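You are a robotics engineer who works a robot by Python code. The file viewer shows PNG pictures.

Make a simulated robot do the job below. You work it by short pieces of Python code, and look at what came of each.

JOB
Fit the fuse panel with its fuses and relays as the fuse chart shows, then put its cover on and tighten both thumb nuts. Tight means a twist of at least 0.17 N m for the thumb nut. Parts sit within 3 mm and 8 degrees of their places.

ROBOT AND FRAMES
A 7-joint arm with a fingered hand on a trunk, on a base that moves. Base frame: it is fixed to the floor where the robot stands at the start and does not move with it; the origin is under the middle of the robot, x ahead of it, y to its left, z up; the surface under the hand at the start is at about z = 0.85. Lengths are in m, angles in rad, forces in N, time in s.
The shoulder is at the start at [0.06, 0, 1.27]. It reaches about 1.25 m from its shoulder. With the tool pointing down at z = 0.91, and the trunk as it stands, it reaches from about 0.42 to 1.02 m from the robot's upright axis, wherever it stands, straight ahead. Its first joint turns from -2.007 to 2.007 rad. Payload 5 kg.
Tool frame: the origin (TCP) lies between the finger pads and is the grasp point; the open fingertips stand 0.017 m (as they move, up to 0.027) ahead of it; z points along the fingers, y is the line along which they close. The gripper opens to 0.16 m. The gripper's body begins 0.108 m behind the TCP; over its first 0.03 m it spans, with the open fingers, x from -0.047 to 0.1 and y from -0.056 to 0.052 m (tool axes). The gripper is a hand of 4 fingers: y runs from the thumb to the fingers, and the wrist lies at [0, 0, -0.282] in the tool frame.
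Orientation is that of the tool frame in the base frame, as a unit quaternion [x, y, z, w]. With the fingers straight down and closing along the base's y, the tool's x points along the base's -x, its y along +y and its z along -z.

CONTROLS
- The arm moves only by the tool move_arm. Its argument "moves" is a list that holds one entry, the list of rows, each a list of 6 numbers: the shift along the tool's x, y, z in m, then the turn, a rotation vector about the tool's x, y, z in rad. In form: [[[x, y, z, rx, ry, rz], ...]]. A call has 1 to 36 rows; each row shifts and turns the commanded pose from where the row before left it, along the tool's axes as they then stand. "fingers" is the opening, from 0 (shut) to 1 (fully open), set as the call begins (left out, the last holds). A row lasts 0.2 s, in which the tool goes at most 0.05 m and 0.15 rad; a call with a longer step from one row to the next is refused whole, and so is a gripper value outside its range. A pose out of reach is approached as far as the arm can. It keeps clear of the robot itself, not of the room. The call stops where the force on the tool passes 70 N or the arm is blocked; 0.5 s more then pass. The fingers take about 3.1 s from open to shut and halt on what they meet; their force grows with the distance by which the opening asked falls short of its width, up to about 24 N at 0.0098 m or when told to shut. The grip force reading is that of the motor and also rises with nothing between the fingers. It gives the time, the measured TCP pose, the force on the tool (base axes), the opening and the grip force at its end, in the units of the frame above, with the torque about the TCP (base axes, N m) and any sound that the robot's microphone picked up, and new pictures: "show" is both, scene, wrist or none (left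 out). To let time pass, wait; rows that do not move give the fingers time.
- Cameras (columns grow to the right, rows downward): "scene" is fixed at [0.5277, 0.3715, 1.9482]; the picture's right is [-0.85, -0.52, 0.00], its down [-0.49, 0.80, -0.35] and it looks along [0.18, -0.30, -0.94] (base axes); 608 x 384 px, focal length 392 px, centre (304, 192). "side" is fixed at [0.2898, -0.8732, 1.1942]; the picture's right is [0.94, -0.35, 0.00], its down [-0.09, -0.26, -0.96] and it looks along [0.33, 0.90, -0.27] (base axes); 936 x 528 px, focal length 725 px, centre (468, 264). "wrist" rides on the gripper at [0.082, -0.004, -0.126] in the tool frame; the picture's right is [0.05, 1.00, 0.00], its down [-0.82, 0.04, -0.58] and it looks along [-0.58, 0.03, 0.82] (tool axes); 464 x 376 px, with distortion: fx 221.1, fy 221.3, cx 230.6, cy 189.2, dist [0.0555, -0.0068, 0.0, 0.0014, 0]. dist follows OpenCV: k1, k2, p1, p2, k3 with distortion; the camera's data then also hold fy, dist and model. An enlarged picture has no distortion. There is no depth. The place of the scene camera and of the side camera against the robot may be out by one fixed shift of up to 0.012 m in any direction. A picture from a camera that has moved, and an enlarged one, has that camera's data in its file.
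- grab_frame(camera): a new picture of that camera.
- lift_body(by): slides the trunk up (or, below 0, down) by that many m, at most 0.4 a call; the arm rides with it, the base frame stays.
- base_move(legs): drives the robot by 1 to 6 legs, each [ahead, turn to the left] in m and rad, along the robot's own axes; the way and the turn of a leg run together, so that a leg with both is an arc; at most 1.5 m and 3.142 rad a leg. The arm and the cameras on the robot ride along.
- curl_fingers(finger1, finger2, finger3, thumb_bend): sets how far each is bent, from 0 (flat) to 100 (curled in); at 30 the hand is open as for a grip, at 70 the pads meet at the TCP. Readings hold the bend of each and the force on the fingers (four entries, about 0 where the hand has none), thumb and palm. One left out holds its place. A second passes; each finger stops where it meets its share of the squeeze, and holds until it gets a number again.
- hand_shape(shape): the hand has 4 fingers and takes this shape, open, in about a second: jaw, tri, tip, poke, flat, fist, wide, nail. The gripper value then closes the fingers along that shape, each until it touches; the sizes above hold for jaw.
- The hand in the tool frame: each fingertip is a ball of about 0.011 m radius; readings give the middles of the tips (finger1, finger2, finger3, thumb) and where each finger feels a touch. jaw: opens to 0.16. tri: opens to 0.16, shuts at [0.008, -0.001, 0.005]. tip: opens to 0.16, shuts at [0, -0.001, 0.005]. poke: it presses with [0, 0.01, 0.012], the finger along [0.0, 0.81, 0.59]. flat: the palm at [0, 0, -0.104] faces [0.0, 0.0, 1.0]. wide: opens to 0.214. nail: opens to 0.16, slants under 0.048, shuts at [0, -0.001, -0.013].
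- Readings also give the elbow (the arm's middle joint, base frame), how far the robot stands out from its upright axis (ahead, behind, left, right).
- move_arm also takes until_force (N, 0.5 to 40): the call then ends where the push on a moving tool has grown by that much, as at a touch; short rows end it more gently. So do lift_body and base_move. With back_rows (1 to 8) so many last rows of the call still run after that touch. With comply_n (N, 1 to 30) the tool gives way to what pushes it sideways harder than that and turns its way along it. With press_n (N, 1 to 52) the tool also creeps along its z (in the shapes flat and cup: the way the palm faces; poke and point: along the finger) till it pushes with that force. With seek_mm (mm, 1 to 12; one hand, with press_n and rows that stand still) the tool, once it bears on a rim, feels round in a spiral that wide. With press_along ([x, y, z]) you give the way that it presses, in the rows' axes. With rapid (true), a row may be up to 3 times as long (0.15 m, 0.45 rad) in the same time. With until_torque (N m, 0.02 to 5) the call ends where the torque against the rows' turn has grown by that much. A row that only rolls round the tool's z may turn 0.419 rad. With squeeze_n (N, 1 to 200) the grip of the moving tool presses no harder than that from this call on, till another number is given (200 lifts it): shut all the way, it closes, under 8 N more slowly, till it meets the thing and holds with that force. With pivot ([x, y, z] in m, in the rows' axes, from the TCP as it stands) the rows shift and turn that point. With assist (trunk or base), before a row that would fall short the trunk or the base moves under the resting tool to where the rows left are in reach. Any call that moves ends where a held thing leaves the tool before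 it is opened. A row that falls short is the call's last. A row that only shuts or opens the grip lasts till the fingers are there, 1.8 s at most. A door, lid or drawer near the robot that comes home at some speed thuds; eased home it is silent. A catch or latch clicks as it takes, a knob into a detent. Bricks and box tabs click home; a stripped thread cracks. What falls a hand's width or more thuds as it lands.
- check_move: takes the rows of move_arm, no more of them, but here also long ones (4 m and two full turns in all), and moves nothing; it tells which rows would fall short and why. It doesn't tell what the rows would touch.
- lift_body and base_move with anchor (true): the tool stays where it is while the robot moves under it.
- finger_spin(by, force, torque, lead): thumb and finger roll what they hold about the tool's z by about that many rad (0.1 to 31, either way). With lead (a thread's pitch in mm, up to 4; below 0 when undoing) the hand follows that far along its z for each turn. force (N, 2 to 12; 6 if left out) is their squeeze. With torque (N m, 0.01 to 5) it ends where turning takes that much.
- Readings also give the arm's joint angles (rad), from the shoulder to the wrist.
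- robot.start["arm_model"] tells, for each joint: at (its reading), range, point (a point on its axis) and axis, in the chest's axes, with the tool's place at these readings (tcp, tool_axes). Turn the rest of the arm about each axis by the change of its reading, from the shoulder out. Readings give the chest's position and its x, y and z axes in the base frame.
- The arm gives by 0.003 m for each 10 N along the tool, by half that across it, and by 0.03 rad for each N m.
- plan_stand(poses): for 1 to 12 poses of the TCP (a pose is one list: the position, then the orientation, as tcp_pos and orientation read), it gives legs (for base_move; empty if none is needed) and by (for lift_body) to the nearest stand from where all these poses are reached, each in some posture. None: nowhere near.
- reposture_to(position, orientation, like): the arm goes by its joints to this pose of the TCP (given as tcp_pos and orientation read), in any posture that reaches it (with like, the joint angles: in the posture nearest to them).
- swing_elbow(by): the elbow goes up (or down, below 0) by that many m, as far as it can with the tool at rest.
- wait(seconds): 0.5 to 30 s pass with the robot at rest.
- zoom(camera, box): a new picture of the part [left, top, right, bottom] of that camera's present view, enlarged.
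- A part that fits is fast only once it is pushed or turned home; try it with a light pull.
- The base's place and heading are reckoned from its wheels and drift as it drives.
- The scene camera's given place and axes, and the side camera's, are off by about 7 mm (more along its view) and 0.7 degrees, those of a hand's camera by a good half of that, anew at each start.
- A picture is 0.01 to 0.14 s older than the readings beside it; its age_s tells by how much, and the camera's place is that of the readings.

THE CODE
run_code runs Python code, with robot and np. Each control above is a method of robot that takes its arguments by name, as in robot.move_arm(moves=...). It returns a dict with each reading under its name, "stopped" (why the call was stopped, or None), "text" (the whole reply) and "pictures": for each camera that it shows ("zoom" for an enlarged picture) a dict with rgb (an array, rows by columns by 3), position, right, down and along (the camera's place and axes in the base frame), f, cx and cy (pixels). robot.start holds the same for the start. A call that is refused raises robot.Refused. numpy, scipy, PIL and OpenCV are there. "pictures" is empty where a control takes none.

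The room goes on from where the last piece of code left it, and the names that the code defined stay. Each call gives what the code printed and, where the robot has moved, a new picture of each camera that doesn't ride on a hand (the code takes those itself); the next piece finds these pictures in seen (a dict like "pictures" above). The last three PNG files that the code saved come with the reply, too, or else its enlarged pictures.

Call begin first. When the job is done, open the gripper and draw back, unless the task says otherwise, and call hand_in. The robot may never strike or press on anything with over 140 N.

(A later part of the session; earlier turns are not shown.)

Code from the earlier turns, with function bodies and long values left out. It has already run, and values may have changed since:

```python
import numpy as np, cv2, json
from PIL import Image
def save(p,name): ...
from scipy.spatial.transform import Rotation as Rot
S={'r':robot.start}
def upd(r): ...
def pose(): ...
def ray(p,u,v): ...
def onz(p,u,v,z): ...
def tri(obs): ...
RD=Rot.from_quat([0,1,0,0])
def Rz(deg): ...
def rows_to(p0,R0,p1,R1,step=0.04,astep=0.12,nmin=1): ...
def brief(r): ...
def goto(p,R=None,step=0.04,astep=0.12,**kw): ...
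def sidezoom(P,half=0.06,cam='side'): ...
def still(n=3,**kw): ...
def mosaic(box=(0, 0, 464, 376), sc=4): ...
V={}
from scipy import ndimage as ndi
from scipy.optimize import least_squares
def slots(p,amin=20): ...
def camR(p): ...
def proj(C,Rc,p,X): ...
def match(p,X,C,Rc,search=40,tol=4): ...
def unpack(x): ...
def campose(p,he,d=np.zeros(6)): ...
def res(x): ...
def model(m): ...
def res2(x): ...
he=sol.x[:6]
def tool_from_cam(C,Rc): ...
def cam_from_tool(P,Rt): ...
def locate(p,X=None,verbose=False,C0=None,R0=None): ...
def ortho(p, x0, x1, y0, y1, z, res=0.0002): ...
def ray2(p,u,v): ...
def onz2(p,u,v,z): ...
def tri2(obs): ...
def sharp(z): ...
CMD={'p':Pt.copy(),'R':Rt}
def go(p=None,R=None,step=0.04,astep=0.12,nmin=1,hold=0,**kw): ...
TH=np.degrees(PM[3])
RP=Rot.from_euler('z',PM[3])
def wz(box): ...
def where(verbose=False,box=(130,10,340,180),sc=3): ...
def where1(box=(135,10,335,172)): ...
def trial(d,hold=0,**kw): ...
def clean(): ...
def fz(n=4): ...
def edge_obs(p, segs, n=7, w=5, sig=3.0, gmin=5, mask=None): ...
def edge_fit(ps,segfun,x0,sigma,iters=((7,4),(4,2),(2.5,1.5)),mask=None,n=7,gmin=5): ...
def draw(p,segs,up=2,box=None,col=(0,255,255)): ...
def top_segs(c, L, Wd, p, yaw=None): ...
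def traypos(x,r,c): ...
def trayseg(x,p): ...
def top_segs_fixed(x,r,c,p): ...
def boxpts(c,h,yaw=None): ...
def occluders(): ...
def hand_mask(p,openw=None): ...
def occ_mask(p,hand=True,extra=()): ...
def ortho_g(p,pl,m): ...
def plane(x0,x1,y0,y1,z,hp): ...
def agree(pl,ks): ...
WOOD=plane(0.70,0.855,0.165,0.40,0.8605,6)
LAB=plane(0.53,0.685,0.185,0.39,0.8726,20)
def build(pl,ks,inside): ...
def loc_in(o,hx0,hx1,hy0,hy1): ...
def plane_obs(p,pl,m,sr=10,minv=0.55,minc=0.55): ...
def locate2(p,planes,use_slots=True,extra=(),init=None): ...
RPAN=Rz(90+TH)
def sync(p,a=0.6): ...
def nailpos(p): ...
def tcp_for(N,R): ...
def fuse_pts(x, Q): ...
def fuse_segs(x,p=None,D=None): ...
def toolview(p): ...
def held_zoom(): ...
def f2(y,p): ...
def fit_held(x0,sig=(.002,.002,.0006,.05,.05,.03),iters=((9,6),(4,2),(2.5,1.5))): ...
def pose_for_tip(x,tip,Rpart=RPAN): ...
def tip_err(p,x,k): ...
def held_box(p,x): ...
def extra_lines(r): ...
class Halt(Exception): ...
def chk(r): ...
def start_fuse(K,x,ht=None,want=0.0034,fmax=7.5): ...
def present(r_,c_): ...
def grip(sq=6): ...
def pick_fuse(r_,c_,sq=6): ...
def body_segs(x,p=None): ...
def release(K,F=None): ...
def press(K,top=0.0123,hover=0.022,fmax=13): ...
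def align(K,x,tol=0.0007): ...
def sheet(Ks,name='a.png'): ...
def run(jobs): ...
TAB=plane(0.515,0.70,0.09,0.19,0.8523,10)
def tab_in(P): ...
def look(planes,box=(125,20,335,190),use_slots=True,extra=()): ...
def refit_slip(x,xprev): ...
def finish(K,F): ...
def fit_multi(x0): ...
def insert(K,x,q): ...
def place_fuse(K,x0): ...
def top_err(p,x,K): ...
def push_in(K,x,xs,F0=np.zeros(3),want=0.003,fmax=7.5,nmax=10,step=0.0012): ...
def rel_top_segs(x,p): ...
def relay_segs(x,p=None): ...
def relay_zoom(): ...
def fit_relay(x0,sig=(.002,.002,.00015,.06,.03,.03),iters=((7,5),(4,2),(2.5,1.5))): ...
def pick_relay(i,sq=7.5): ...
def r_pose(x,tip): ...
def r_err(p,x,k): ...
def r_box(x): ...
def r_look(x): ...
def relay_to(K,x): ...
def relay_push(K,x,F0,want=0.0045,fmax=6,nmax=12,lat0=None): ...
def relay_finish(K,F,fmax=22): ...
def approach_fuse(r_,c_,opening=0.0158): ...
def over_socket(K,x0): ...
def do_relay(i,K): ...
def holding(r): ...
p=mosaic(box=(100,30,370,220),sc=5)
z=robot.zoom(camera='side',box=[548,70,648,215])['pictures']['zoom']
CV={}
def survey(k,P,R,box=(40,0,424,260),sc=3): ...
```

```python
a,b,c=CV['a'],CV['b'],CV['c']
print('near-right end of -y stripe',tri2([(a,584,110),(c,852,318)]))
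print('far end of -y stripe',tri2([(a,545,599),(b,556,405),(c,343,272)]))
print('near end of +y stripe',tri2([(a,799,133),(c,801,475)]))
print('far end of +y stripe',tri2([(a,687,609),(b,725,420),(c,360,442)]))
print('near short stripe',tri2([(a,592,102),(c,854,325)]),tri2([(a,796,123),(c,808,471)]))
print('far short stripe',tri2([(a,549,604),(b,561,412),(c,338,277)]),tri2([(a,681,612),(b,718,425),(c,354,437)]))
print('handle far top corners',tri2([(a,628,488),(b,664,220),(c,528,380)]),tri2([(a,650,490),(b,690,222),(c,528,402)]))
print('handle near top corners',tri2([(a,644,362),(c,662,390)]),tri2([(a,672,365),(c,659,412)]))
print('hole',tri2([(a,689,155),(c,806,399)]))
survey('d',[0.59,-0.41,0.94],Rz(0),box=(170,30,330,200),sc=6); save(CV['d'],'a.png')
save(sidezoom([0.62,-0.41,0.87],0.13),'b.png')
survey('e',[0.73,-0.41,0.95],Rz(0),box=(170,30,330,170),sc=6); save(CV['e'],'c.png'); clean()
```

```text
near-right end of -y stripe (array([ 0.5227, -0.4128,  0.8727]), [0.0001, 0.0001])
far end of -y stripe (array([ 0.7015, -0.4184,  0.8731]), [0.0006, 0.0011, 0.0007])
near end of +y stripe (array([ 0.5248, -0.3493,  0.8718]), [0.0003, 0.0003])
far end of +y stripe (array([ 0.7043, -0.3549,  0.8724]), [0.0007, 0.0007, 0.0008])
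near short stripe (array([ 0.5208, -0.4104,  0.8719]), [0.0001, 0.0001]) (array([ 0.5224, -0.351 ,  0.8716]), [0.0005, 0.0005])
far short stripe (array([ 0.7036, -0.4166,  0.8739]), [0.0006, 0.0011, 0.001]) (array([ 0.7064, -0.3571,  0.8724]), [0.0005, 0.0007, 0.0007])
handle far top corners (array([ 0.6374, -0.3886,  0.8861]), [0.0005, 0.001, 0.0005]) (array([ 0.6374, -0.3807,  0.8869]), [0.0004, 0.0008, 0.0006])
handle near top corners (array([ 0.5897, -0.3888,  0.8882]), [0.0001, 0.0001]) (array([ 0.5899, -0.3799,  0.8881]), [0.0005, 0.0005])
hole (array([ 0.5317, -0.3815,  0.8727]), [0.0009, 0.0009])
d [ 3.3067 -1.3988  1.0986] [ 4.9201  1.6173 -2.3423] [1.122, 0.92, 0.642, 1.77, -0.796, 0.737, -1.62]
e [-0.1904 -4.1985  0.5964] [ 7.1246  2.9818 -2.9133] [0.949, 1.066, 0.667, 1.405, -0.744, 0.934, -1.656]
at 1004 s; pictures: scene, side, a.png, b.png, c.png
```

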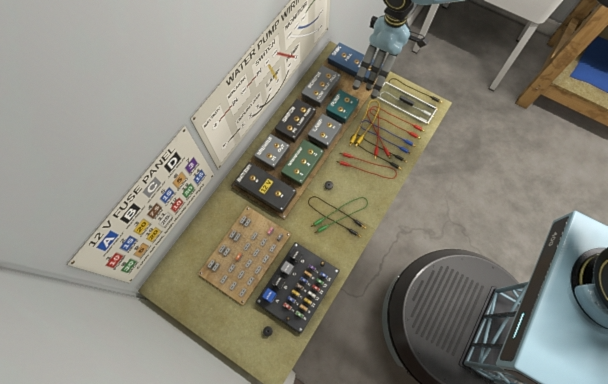

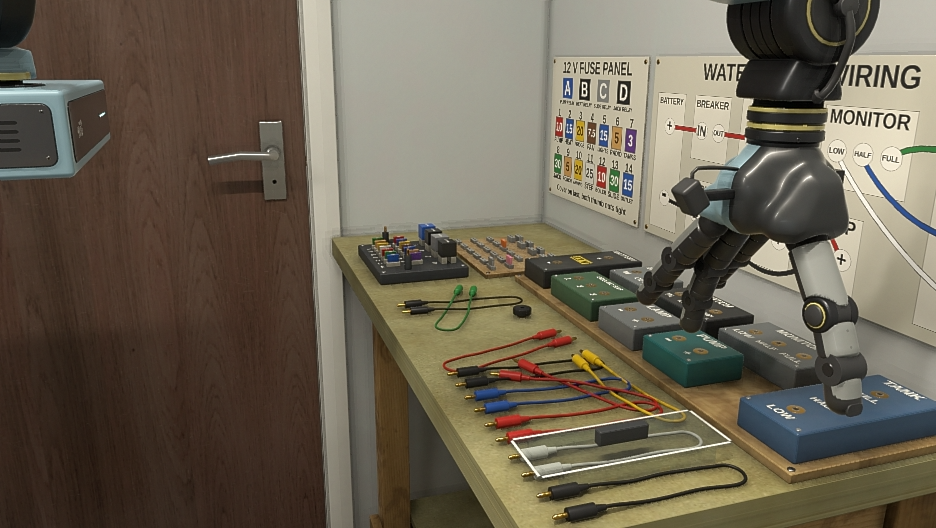

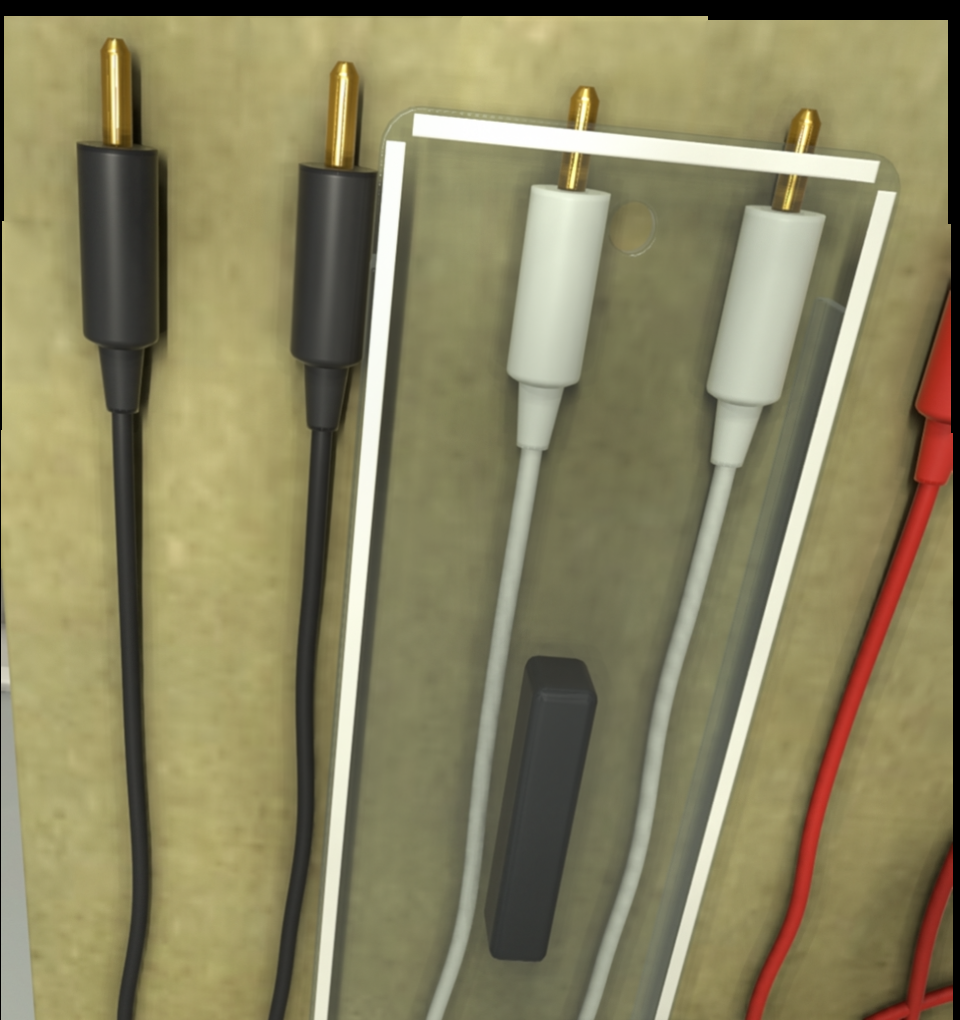

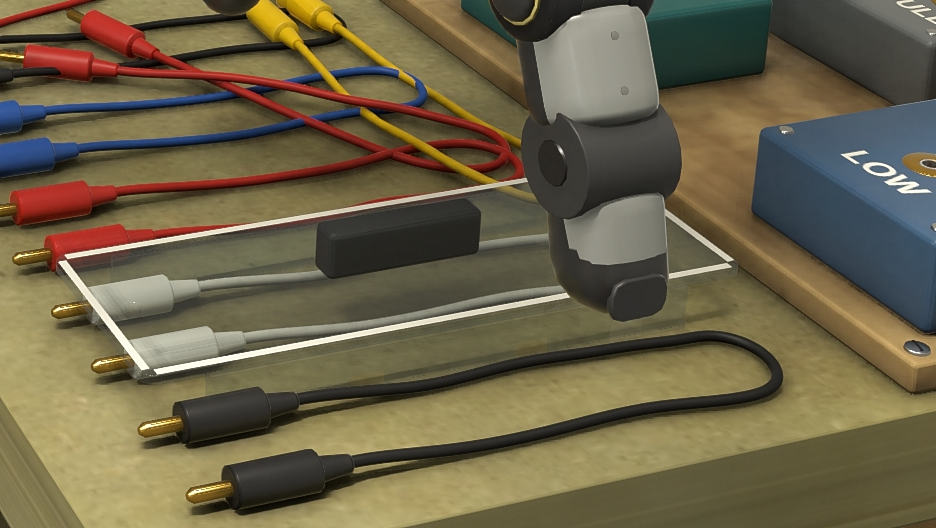

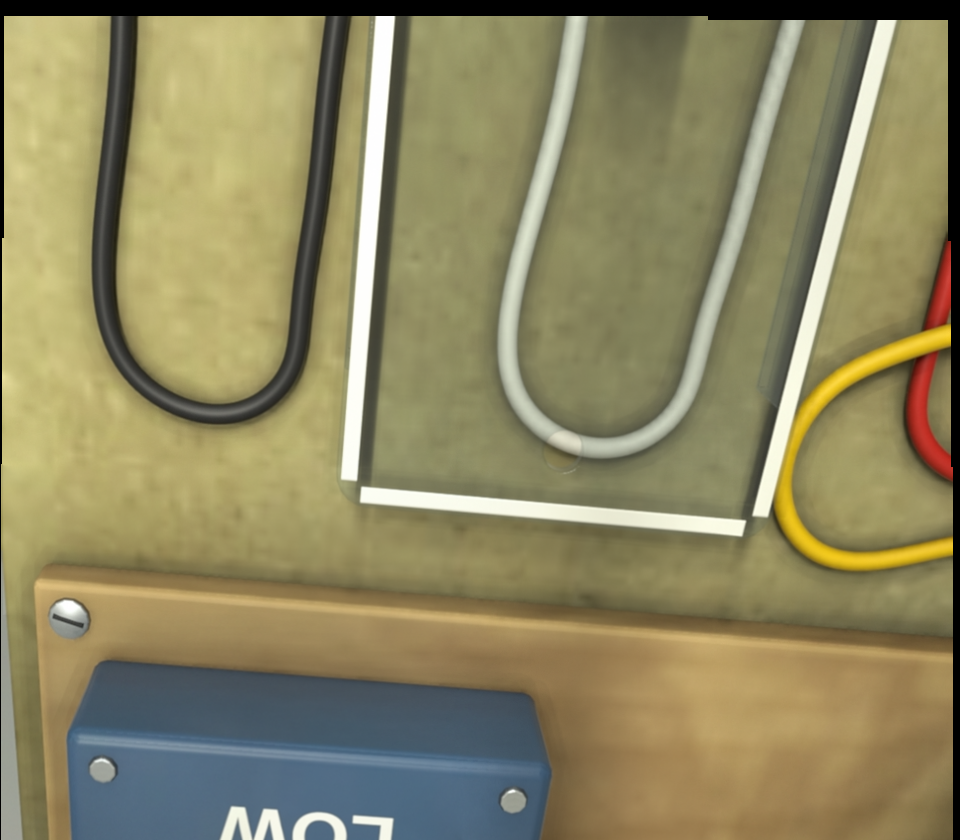

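```python
def cover_local(D):
    ys,ws,xl,xs,yl=D; s=[]
    for g in(-1,1):
        for h in(-1,1):
            for x0_,x1_ in((-xl+0.003,-0.03),(-0.03,0.03),(0.03,xl-0.003)): s.append(((x0_,g*ys+h*ws/2,0),(x1_,g*ys+h*ws/2,0)))
            s.append(((g*xs+h*ws/2,-yl+0.002,0),(g*xs+h*ws/2,yl-0.002,0)))
    return np.array(s)
CD=np.array([0.0317,0.0026,0.090,0.0917,0.030])
def cover_world(P,R,D): return [tuple(P+R.apply(s)) for s in cover_local(D)]
# per-view pose with fixed dimensions, then dimensions from the close views
P0=np.array([0.6133,-0.3839,0.8725]); R0=Rz(-1.8)
def fit_cover_world(p,D,Pi=P0,Ri=R0,iters=((14,9),(7,4),(3,2),(2.5,1.5)),sig=(.002,.002,.001,.004,.004,.01),mask=None):
    f=lambda x,p: cover_world(Pi+x[:3],Rot.from_rotvec(x[3:])*Ri,D)
    x,n,e=edge_fit([p],f,np.zeros(6),sig,iters=iters,n=8,gmin=12,mask=mask); return Pi+x[:3],Rot.from_rotvec(x[3:])*Ri,n,e
# initial poses from hand-picked stripe centres
for k,p in CV.items():
    p['m']=hand_mask(p); 
def stripe_centres(p,Pi,Ri,D,w):
    g=p['rgb'].astype(np.float32).min(2); out=[]; ys,ws,xl,xs,yl=D
    L=[((-xl+0.004,s*ys,0),(xl-0.004,s*ys,0),24) for s in(-1,1)]+[((s*xs,-yl+0.003,0),(s*xs,yl-0.003,0),12) for s in(-1,1)]
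    for li,(A,B,n) in enumerate(L):
        A,B=np.array(A),np.array(B); ab=proj(p['C'],p['R'],p,Pi+Ri.apply(np.array([A,B]))); T=ab[1]-ab[0]; T/=np.linalg.norm(T); N=np.array([-T[1],T[0]])
        for t in np.linspace(0,1,n):
            Q=A*(1-t)+B*t; c=proj(p['C'],p['R'],p,Pi+Ri.apply(Q))[0]; H,W=g.shape
            if not(w<c[0]<W-w and w<c[1]<H-w): continue
            s=np.arange(-w,w,0.25); G=c[None]+s[:,None]*N; pr=cv2.remap(g,G[:,0:1].astype(np.float32),G[:,1:2].astype(np.float32),cv2.INTER_LINEAR)[:,0]
            hi=pr.max()
            if hi<190: continue
            lab,nn=ndi.label(pr>hi-45); cs=[(abs(s[lab==j+1].mean()),j+1) for j in range(nn)]; j=min(cs)[1]; idx=np.where(lab==j)[0]
            if idx[0]==0 or idx[-1]==len(s)-1: continue
            out.append((li,t,c+N*s[idx].mean(),N,len(idx)*0.25))
    return out,L
def stripeQ(li,t,D):
    ys,ws,xl,xs,yl=D; s=(-1,1)[li%2]
    return np.array([(2*t-1)*(xl-0.004),s*ys,0]) if li<2 else np.array([s*xs,(2*t-1)*(yl-0.003),0])
def fit_stripes(p,Pi,Ri,D,sig=(.002,.002,.002,.01,.01,.02),ws=(5,3)):
    y=np.zeros(6); sig=np.array(sig); k=p['f']/663.6
    for w in ws:
        ob,_=stripe_centres(p,Pi+y[:3],Rot.from_rotvec(y[3:])*Ri,D,w*3*k)
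        Q=np.array([stripeQ(o[0],o[1],D) for o in ob]); U=np.array([o[2] for o in ob]); N=np.array([o[3] for o in ob])
        f=lambda y: np.r_[np.sum((proj(p['C'],p['R'],p,Pi+y[:3]+(Rot.from_rotvec(y[3:])*Ri).apply(Q))-U)*N,1)/0.3,y/sig]
        s=least_squares(f,y,loss='soft_l1',x_scale=0.001); s=least_squares(f,s.x,loss='cauchy',f_scale=2,x_scale=0.001); y=s.x
    return Pi+y[:3],Rot.from_rotvec(y[3:])*Ri,ob,float(np.median(np.abs(s.fun[:-6]))*0.3)
FIT={}
for k,p in CV.items():
    Pk,Rk,ob,e=fit_stripes(p,P0,R0,CD,ws=(7,4,3)); FIT[k]=(Pk,Rk,ob); print(k,Pk,(RD.inv()*Rk).as_rotvec()*1000,len(ob),np.bincount([o[0] for o in ob],minlength=4),e)
# stripe dimensions, jointly
ks=list(CV)
def fj(z):
    D=CD.copy(); D[0]=z[0]; D[3]=z[1]; out=[[(z[1]-0.0917)/0.0002]]
    for i,k in enumerate(ks):
        y=z[2+6*i:8+6*i]; p=CV[k]; ob=FIT[k][2]; Q=np.array([stripeQ(o[0],o[1],D) for o in ob]); U=np.array([o[2] for o in ob]); N=np.array([o[3] for o in ob])
        out+=[np.sum((proj(p['C'],p['R'],p,FIT[k][0]+y[:3]+(Rot.from_rotvec(y[3:])*FIT[k][1]).apply(Q))-U)*N,1)/0.3,y/np.array([.002,.002,.002,.01,.01,.02])]
    return np.concatenate(out)
s=least_squares(fj,np.r_[CD[0],CD[3],np.zeros(6*len(ks))],loss='cauchy',f_scale=2,x_scale=0.001); print(s.x[:2]*1000,np.median(np.abs(s.fun))*0.3)
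CD[0],CD[3]=s.x[:2]
def cover_pt(p,Pk,Rk,u,v,z=0):
    o,d=ray2(p,u,v); o=Rk.inv().apply(o-Pk); d=Rk.inv().apply(d); return o+d*(z-o[2])/d[2]
for k,uv in (('d',(632.5,228)),('e',(563,452))):
    Pk,Rk,ob,e=fit_stripes(CV[k],*FIT[k][:2],CD); print(k,cover_pt(CV[k],Pk,Rk,*uv)*1000)
m=V['m']; mm=lambda u,v:(m,1349-u,949-v)
print('studR',tri2([(V['a'],381,116),(V['h'],561,572),mm(1172,462)]),'studL',tri2([(V['f'],688,599),(V['a'],1074,181),mm(178,420)]))
```

```text
a [ 0.6133 -0.3841  0.8736] [12.1154 -2.0505 33.7281] 58 [24 18  4 12] 0.01720982040662322
b [ 0.6134 -0.383   0.8713] [ 1.6249 -0.3277 35.2297] 43 [15 16 12  0] 0.017465106149454127
c [ 0.6134 -0.3844  0.8726] [ 5.3675 -3.5315 34.7454] 45 [24  4  5 12] 0.02179641854007
d [ 0.613  -0.3834  0.8711] [ 3.0296 -0.7741 34.8107] 48 [18 18  0 12] 0.029993054709959277
e [ 0.6161 -0.3824  0.8708] [ 1.0222  0.7581 33.6946] 28 [ 8  8 12  0] 0.034809133688340176
[31.6314 91.7357] 0.02913112947875677
d [82.7868 -0.0082  0.    ]
e [-83.0058  -0.0393   0.    ]
studR (array([0.5845, 0.2035, 0.9062]), [0.0001, 0.0002, 0.0001]) studL (array([0.5898, 0.3715, 0.9052]), [0.0005, 0.0005, 0.0005])
at 1004 s; pictures: none, as the robot has not moved
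```

```python
sc_=0.084/0.0829; CD=np.array([0.03163*sc_,0.0026,0.090*sc_,0.091736*sc_,0.030*sc_]); print(CD)
P0=np.array([0.6135,-0.3835,0.8693]); R0=Rz(-1.98); LV={}
for k,p in CV.items():
    Pk,Rk,ob,e=fit_stripes(p,P0,R0,CD,ws=(7,4,3)); FIT[k]=(Pk,Rk,ob); print(k,Pk,(R0.inv()*Rk).as_rotvec()*1000,len(ob),e)
    q={a:b for a,b in p.items() if a!='_b'}; q['C']=Rk.inv().apply(p['C']-Pk); q['R']=Rk.inv()*p['R']; LV[k]=q
def handle_segs(x,p):
    L,W,H=x[:3]; o=np.array([x[3],x[4],0]); d=p['C']; out=[]
    for s in(-1,1):
        if s*d[0]<L/2: out.append((o+[s*L/2,-W*0.3,-H],o+[s*L/2,W*0.3,-H]))
        else: out.append((o+[s*L/2,-W*0.3,-0.0005],o+[s*L/2,W*0.3,-0.0005]))
        if s*d[1]<W/2: out.append((o+[-L*0.4,s*W/2,-H],o+[L*0.4,s*W/2,-H]))
        else: out.append((o+[-L*0.4,s*W/2,-0.0005],o+[L*0.4,s*W/2,-0.0005]))
    return out
xh_,n,e=edge_fit([LV[k] for k in 'abcd'],handle_segs,np.array([0.05,0.01,0.015,0,0]),[.003,.002,.003,.001,.001],iters=((8,5),(4,2),(2.5,1.5))); print(xh_*1000,n,e)
Image.fromarray(draw(LV['d'],handle_segs(xh_,LV['d']),up=2,box=(440,620,660,1000))).save('a.png'); Image.fromarray(draw(LV['c'],handle_segs(xh_,LV['c']),up=4,box=(500,340,700,440))).save('b.png')
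```

```text
[0.032  0.0026 0.0912 0.093  0.0304]
a [ 0.6145 -0.3838  0.8707] [ 2.5665 -1.7663 -0.8556] 58 0.010943122521931565
b [ 0.6132 -0.3826  0.8687] [ 1.89   -0.7757  0.5682] 43 0.029871125770719827
c [ 0.6133 -0.3832  0.8692] [ 2.9704 -0.7075 -0.1669] 46 0.017093602914123745
d [ 0.6144 -0.383   0.8689] [ 2.5176 -0.6849  0.2582] 47 0.023993764012761366
e [ 0.6155 -0.382   0.8685] [ 1.0574  0.4792 -0.7377] 28 0.051203408506830674
[49.2522  9.4782 13.7399 -0.275  -0.0072] 82 0.1158991777596642
at 1004 s; pictures: a.png, b.png
```

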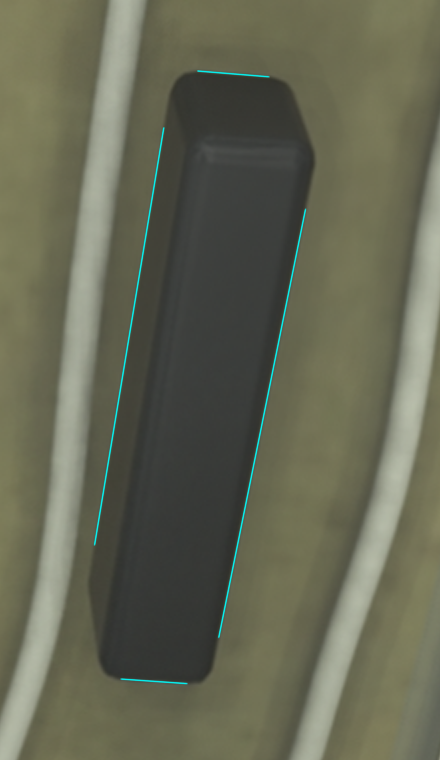

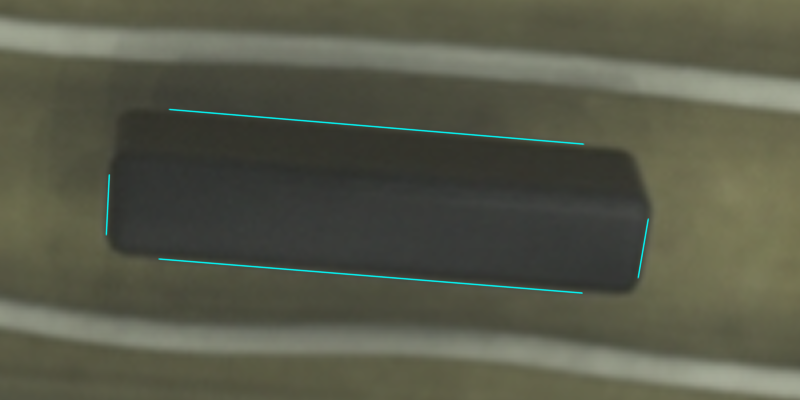

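```python
chk(go([0.62,-0.384,0.98],Rz(-2))); r=upd(robot.hand_shape(shape='nail')); still(4,fingers=0.010/0.16,squeeze_n=200)
Pc=np.array([0.6140,-0.383,0.869]); Rcv=Rz(-1.98)
def cover_in_tool(Pt0,Rt0,ws=(6,3,2.5),sig=(.003,.003,.003,.03,.03,.03)):
    p=toolview(mosaic(box=(150,5,320,290),sc=3))
    Pk,Rk,ob,e=fit_stripes(p,np.array(Pt0),Rt0,CD,sig=sig,ws=ws); p['ob']=ob
    return Pk,Rk,np.bincount([o[0] for o in ob],minlength=4),e,p
def cover_overlay(p,Pk,Rk,up=1):
    segs=cover_world(Pk,Rk,CD); a=np.linspace(0,2*np.pi,17)
    for g in(-1,1):
        c=Pk+Rk.apply(np.c_[g*0.084+0.003*np.cos(a),0.003*np.sin(a),0*a]); segs+=list(zip(c[:-1],c[1:]))
    return draw(p,segs,up=up,col=(255,0,255))
def cover_servo(hn):   # nail bottom hn above the plate
    tgt=Pc+[0,0,hn]; r=chk(go(tcp_for(tgt,Rcv),Rcv,step=0.015,hold=3))
    Pk,Rk,cnt,e,p=cover_in_tool(CMD['R'].inv().apply(Pc-CMD['p']),CMD['R'].inv()*Rcv)
    Rt=Rcv*Rk.inv(); Pt=Pc-Rt.apply(Pk); p['P'],p['Rt']=Pt,Rt
    print(cnt,round(e,3),((nailpos(p)-tgt)*1000).round(2),(Rk.as_rotvec()*1000).round(1),r['mean force'],r['finger forces']); return p,Pk,Rk,nailpos(p)-tgt
p,Pk,Rk,e=cover_servo(0.035); sync(p,0.8)
p,Pk,Rk,e=cover_servo(0.018); sync(p,0.6)
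Image.fromarray(cover_overlay(p,Pk,Rk,2)).save('a.png'); save(sidezoom(Pc+[0,0,0.02],0.11),'b.png'); clean()
```

```text
[14  7 11  5] 0.019 [-1.06  1.12 -0.42] [-1.2 -3.1 -0.4] [-0.17, -0.03, 0.1] [0.0, 0.1, 0.1, 0.0, 0.1, 0.0]
[14  7  9  0] 0.013 [-0.14 -0.02  0.37] [-1.1 -5.  -0.3] [0.05, -0.14, -0.29] [0.0, 0.0, 0.1, 0.1, 0.1, 0.0]
at 1013 s; pictures: scene, side, a.png, b.png
```

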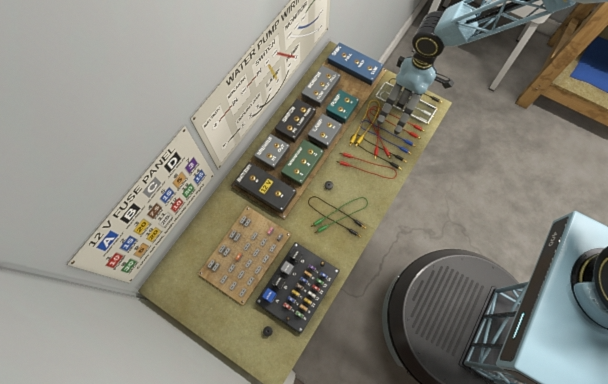

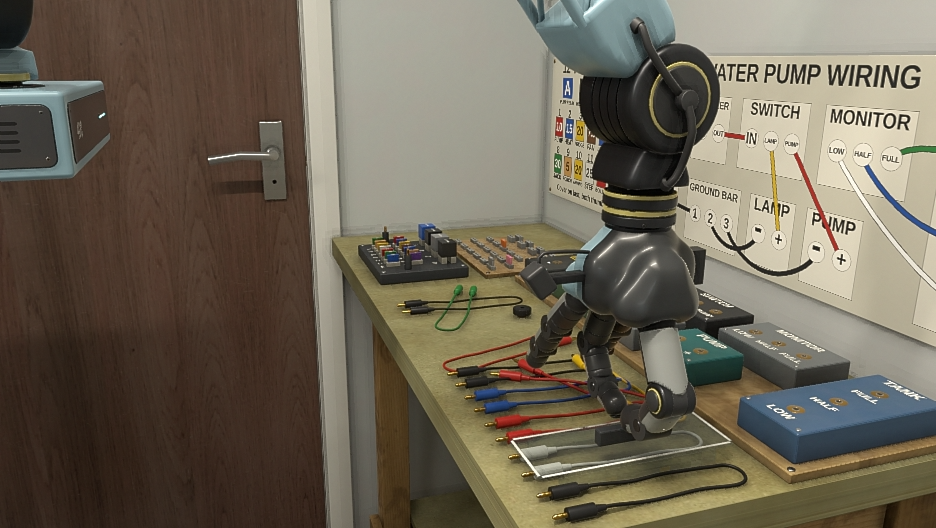

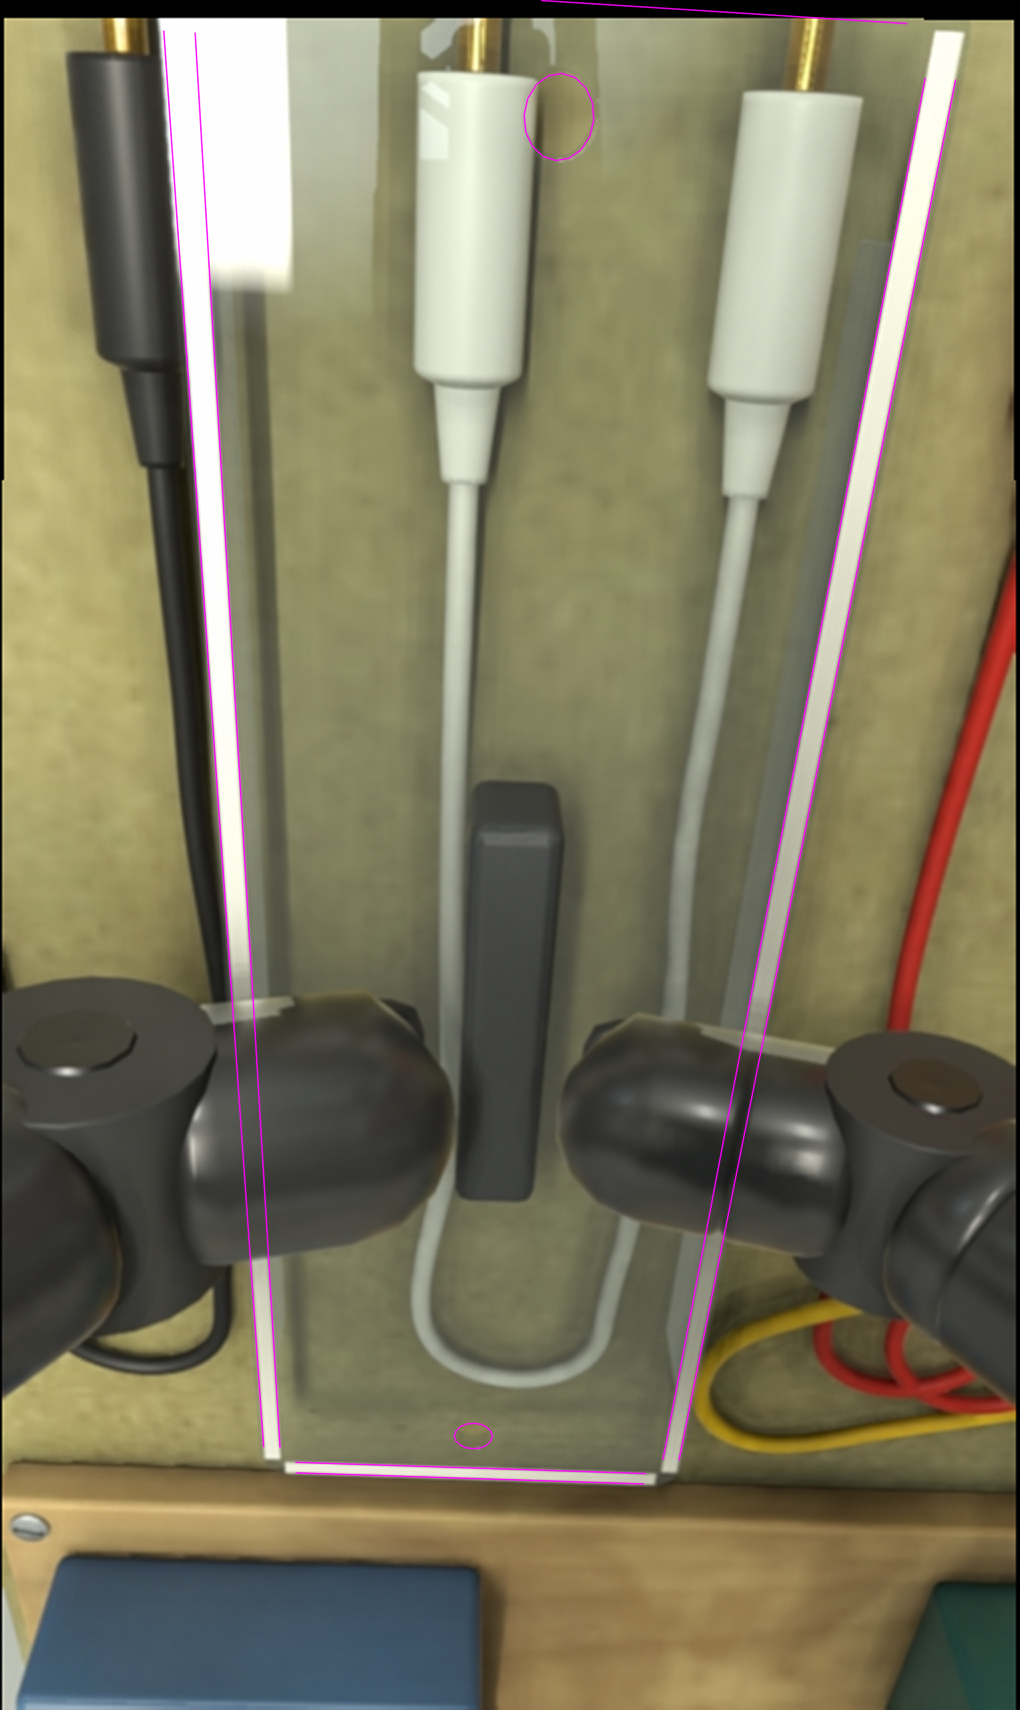

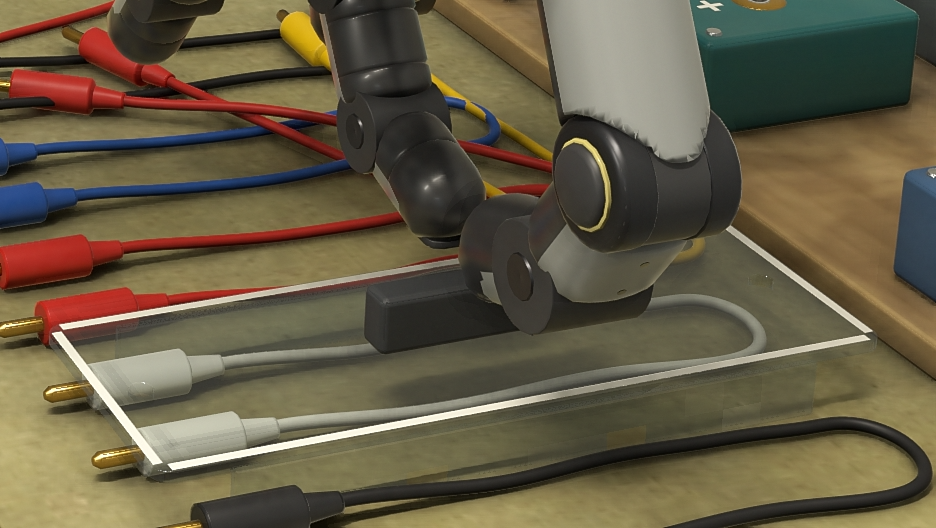

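```python
def cover_servo(hn,dx=0.009):
    tgt=Pc+[0,0,hn]+Rcv.apply([dx,0,0]); r=chk(go(tcp_for(tgt,Rcv),Rcv,step=0.006,hold=3))
    Pk,Rk,cnt,e,p=cover_in_tool(CMD['R'].inv().apply(Pc-CMD['p']),CMD['R'].inv()*Rcv)
    Rt=Rcv*Rk.inv(); Pt=Pc-Rt.apply(Pk); p['P'],p['Rt']=Pt,Rt
    print(cnt,round(e,3),((nailpos(p)-tgt)*1000).round(2),(Rk.as_rotvec()*1000).round(1),r['mean force'],r['finger forces']); return p,Pk,Rk,nailpos(p)-tgt
for att in range(4):
    p,Pk,Rk,e=cover_servo(0.016); sync(p,0.5)
    p,Pk,Rk,e=cover_servo(0.0108)
    if abs(e[2])<0.0006 and abs(e[1])<0.0009: break
    sync(p,0.5)
else: raise Halt('approach')
r=grip(9)
Pk,Rk,cnt,e,p=cover_in_tool(Pk,Rk); print(Pk*1000,Rk.as_rotvec()*1000,cnt,e)
r=chk(go(CMD['p']+[0,0,0.004],step=0.002,hold=4)); print(r['mean force'],r['finger forces'],r['fingertips'])
Pk,Rk,cnt,e,p=cover_in_tool(Pk,Rk); print(Pk*1000,Rk.as_rotvec()*1000,cnt,e)
Image.fromarray(cover_overlay(p,Pk,Rk,1)).save('a.png'); save(sidezoom(Pc+[0,0,0.02],0.11),'b.png'); clean()
```

```text
[15  8 12  0] 0.016 [ 1.04 -0.13  1.33] [ 3.1  2.4 -0.4] [0.25, -0.11, 0.25] [0.2, 0.1, 0.0, 0.0, 0.0, 0.0]
[15  6 12  0] 0.013 [ 0.81 -0.23 -1.01] [3.5 1.8 0. ] [0.34, 0.04, -0.3] [0.0, 0.0, 0.0, 0.0, 0.0, 0.0]
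[15  4 11  0] 0.012 [-0.08 -0.75 -0.8 ] [-8.6  2.   0.6] [0.17, 0.04, 0.19] [0.0, 0.0, 0.0, 0.1, 0.1, 0.0]
[14  5 12  0] 0.025 [ 0.48 -0.6  -1.16] [-0.9 -4.6  0.2] [0.29, -0.34, -0.2] [0.0, 0.0, 0.1, 0.0, 0.1, 0.0]
[16  7 12  0] 0.012 [-0.03 -0.88  0.11] [ 3.   1.6 -0.2] [0.23, 0.13, 0.22] [0.0, 0.0, 0.0, 0.1, 0.0, 0.0]
[16  9 12  0] 0.018 [ 0.59  0.43 -0.14] [3.6 0.9 0.3] [-0.1, 0.0, 0.04] [0.1, 0.0, 0.0, 0.1, 0.0, 0.0]
 grip [(1019.9, 7.1, [7.0, 74.0, 9.0, 86.0], 0.0039)] -> [0.1, 5.9, 0.1, 0.1, 5.0, 0.0] [10.0, 74.0, 4.0, 86.0] [0.0002, 0.0113, -0.012] [-0.0002, -0.0151, -0.0134]
[-7.3746 -0.463   8.2787] [3.1337 1.4149 0.9536] [15  8 12  0] 0.03573921378305034
[0.01, 0.32, -0.67] [0.0, 5.0, 0.0, 0.0, 4.7, 0.0] [[0.0297, 0.1139, -0.0049], [-0.0002, 0.0106, -0.0115], [-0.0305, 0.1218, -0.0117], [-0.0002, -0.0151, -0.0134]]
[-7.3799  0.168   8.5413] [-58.6191   1.4427   2.0742] [16  7 12  0] 0.047795906986302865
at 1022 s; pictures: scene, side, a.png, b.png
```

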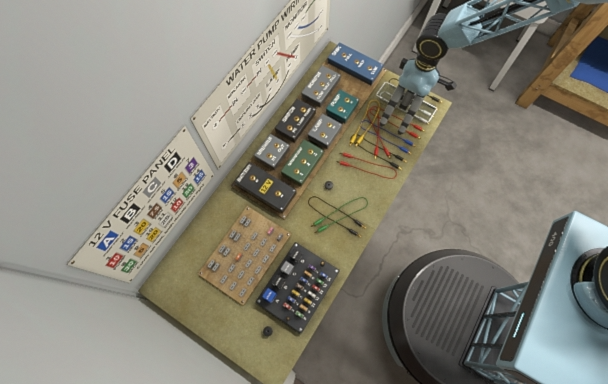

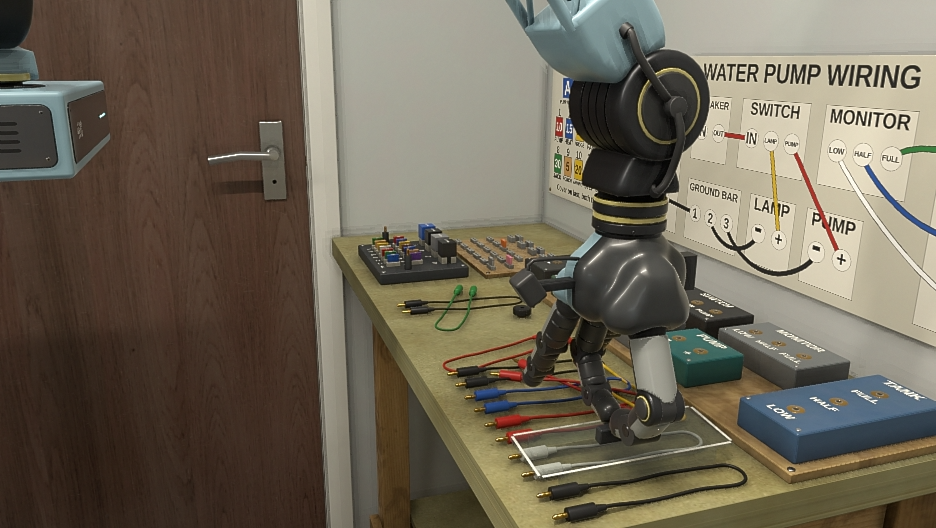

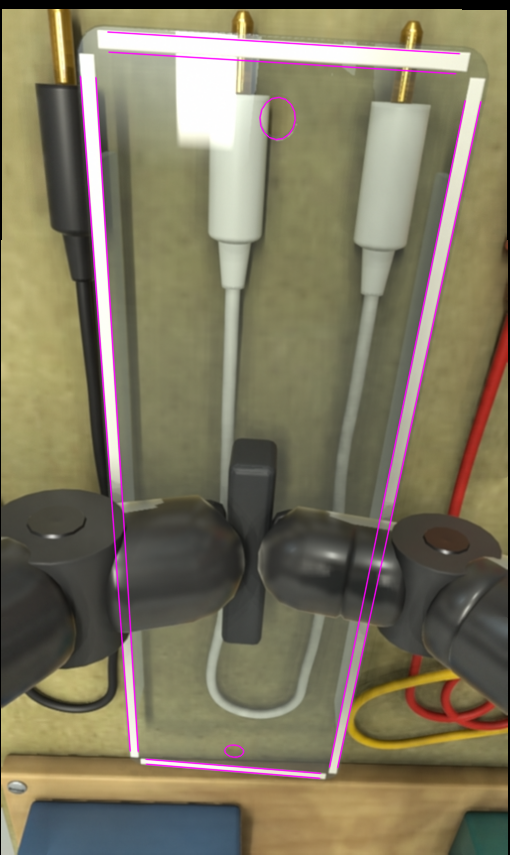

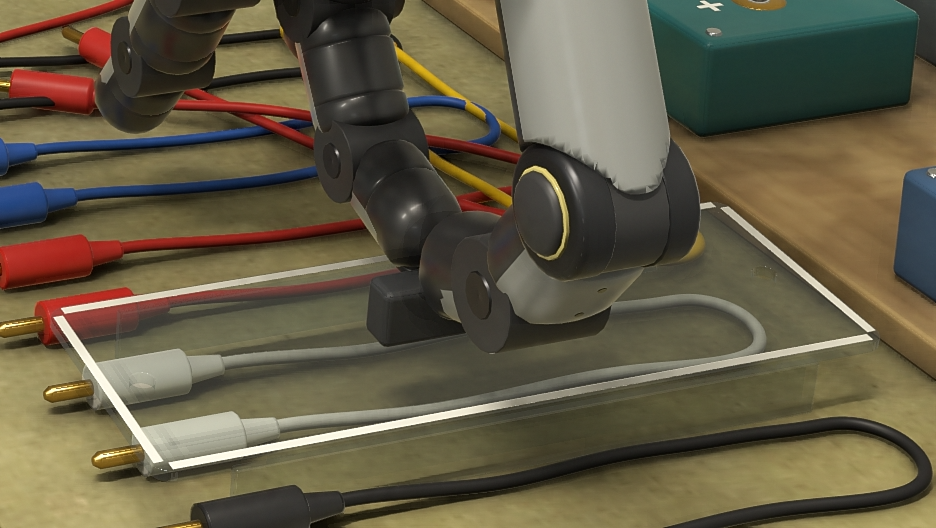

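```python
def stripe_centres(p,Pi,Ri,D,w):
    g=p['rgb'].astype(np.float32).min(2); out=[]; ys,ws,xl,xs,yl=D
    L=[((-xl+0.004,s*ys,0),(xl-0.004,s*ys,0),24) for s in(-1,1)]+[((s*xs,-yl+0.003,0),(s*xs,yl-0.003,0),12) for s in(-1,1)]
    for li,(A,B,n) in enumerate(L):
        A,B=np.array(A),np.array(B); ab=proj(p['C'],p['R'],p,Pi+Ri.apply(np.array([A,B]))); T=ab[1]-ab[0]; T/=np.linalg.norm(T); N=np.array([-T[1],T[0]])
        for t in np.linspace(0,1,n):
            Q=A*(1-t)+B*t; Xw=Pi+Ri.apply(Q); c=proj(p['C'],p['R'],p,Xw)[0]; H,W=g.shape
            wd=np.linalg.norm(proj(p['C'],p['R'],p,Pi+Ri.apply(Q+(np.array([0,ws,0]) if li<2 else np.array([ws,0,0]))))[0]-c)
            ww=w+wd/2
            if not(ww<c[0]<W-ww and ww<c[1]<H-ww): continue
            s=np.arange(-ww,ww,0.25); G=c[None]+s[:,None]*N; pr=cv2.remap(g,G[:,0:1].astype(np.float32),G[:,1:2].astype(np.float32),cv2.INTER_LINEAR)[:,0]
            hi=pr.max()
            if hi<130 or hi-pr.min()<50: continue
            lab,nn=ndi.label(pr>hi-30); cs=[(abs(s[lab==j+1].mean()),j+1) for j in range(nn)]; j=min(cs)[1]; idx=np.where(lab==j)[0]
            if idx[0]==0 or idx[-1]==len(s)-1 or not(0.55*wd<len(idx)*0.25<1.25*wd): continue
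            out.append((li,t,c+N*s[idx].mean(),N,len(idx)*0.25))
    return out,L
for i in range(2):
    r=chk(go(CMD['p']+[0,0,0.004],step=0.002,hold=5)); print(r['mean force'],r['finger forces'],r['fingertips'][1],r['fingertips'][3])
    Pk,Rk,cnt,e,p=cover_in_tool(Pk,Rk,ws=(4,2,1.5)); print(Pk*1000,Rk.as_rotvec()*1000,cnt,e)
r=upd(robot.wait(seconds=3)); Pk,Rk,cnt,e,p=cover_in_tool(Pk,Rk,ws=(4,2,1.5)); print(Pk*1000,Rk.as_rotvec()*1000,cnt,e,r['finger forces'])
Image.fromarray(cover_overlay(p,Pk,Rk,1)).save('a.png'); save(sidezoom(Pc+[0,0,0.02],0.11),'b.png'); clean()
```

```text
[-0.2, 0.27, -0.88] [0.0, 4.7, 0.1, 0.1, 4.8, 0.0] [-0.0002, 0.0106, -0.0115] [-0.0002, -0.0151, -0.0134]
[-7.0141  0.1177  8.458 ] [-56.7931   0.4651   1.1691] [18 17 12 11] 0.08048335633932337
[-0.33, 0.05, -0.77] [0.0, 4.9, 0.0, 0.0, 4.8, 0.0] [-0.0002, 0.0106, -0.0115] [-0.0002, -0.0151, -0.0134]
[-7.0241  0.1254  8.4558] [-56.2697   0.6045   1.2096] [18 17 12 10] 0.06588940474859298
[-7.0243  0.1116  8.4699] [-56.9785   0.5715   1.1436] [18 17 12 10] 0.05447505641723997 [0.0, 4.8, 0.1, 0.0, 4.7, 0.0]
at 1029 s; pictures: scene, side, a.png, b.png
```

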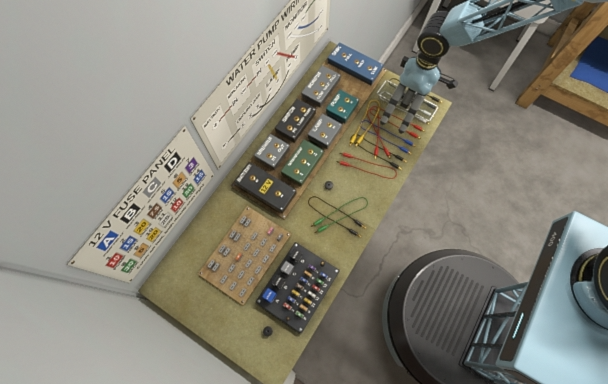

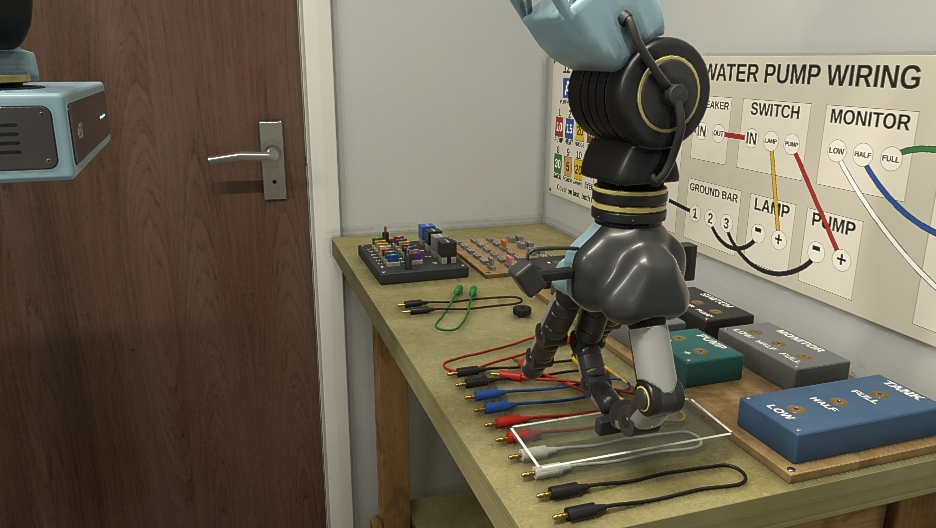

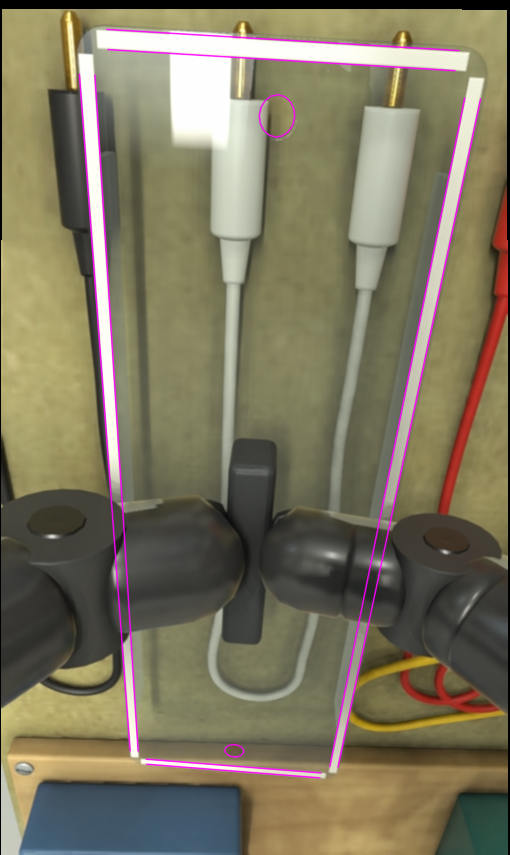

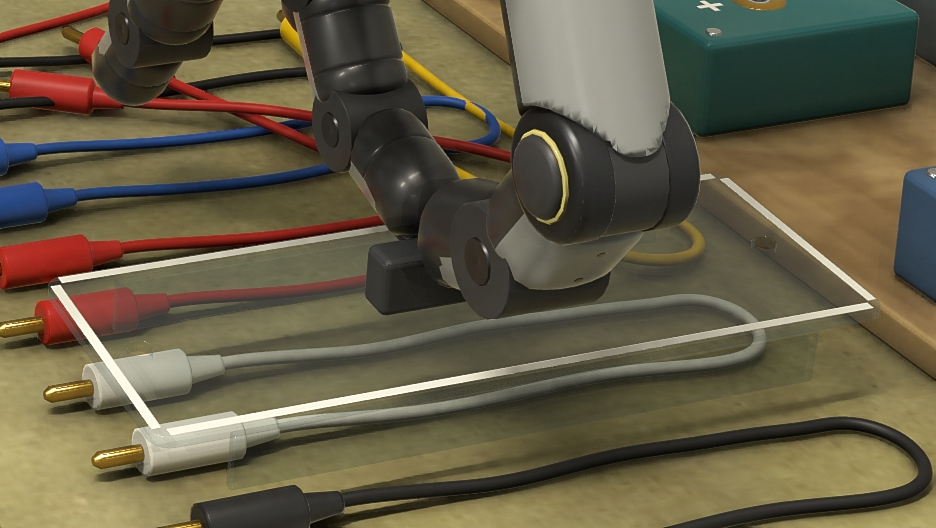

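```python
CEN=np.array([0.5870,0.2874,0]); STOP_Z=0.9058
def cover_pose(zplate):
    Rt=RPAN*Rk.inv(); return CEN+[0,0,zplate]-Rt.apply(Pk),Rt
chk(go(CMD['p']+[0,0,0.02],step=0.004)); chk(go([0.61,-0.383,0.975],step=0.01))
r=chk(go([0.60,0.0,0.975],step=0.015,hold=1)); print(r['finger forces'],r['joint angles'])
P,R=cover_pose(0.965); r=chk(go(P,R,step=0.015,astep=0.07,hold=2)); print(r['finger forces'],r['joint angles'])
r=chk(go(*cover_pose(0.93),step=0.008,hold=3))
Pk,Rk,cnt,e,p=cover_in_tool(Pk,Rk,ws=(4,2,1.5)); print(Pk*1000,Rk.as_rotvec()*1000,cnt,e,r['finger forces'])
def cover_look():
    p=mosaic(box=(50,5,400,200),sc=2.5); p['ft']=S['r']['fingertips']
    ex=[CMD['p']+CMD['R'].apply(Pk+Rk.apply(np.array([[a*hx+cx,b*hy+cy,c] for a in(-1,1) for b in(-1,1) for c in zz]))) for cx,cy,hx,hy,zz in((0,0.032,0.096,0.004,(0,0.002)),(0,-0.032,0.096,0.004,(0,0.002)),(0.093,0,0.004,0.034,(0,0.002)),(0,0,0.028,0.008,(0,-0.014)))]
    locate2(p,[LAB,TAB,WOOD],use_slots=False,extra=ex)
    Pw=p['P']+p['Rt'].apply(Pk); Rw=p['Rt']*Rk
    eR=RP.inv().apply(Pw+Rw.apply([0.084,0,0])-(CEN+RP.apply([0,-0.084,STOP_Z]))); eL=RP.inv().apply(Pw+Rw.apply([-0.084,0,0])-(CEN+RP.apply([0,0.084,STOP_Z])))
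    print(' cover',p['info'],'R',(eR*1000).round(2),'L',(eL*1000).round(2),((RPAN.inv()*Rw).as_rotvec()*1000).round(1),S['r'].get('mean force'))
    return p,eR,eL
pp,eR,eL=cover_look(); sync(pp,0.8)
Image.fromarray(cover_overlay(p,Pk,Rk,1)).save('a.png'); save(sidezoom(CEN+[0,0,0.91],0.09),'b.png'); clean()
```

```text
[0.1, 4.6, 0.1, 0.1, 4.6, 0.1] [0.531, 0.695, 0.635, 2.136, -0.794, 0.557, -0.84]
[0.0, 4.6, 0.0, 0.0, 4.6, 0.0] [0.202, 0.881, 0.909, 2.03, -1.117, 0.773, -1.695]
[-6.8836  0.0663  8.8679] [-58.1161  17.7289  -0.7532] [13 11  0 11] 0.06773856918134667 [0.1, 4.6, 0.0, 0.1, 4.6, 0.1]
 cover (88, 0, 0.058) R [-0.92  0.24 26.77] L [-2.23  0.22 24.2 ] [-3.  15.3 -7.8] [0.16, 0.2, -0.72]
at 1045 s; pictures: scene, side, a.png, b.png
```

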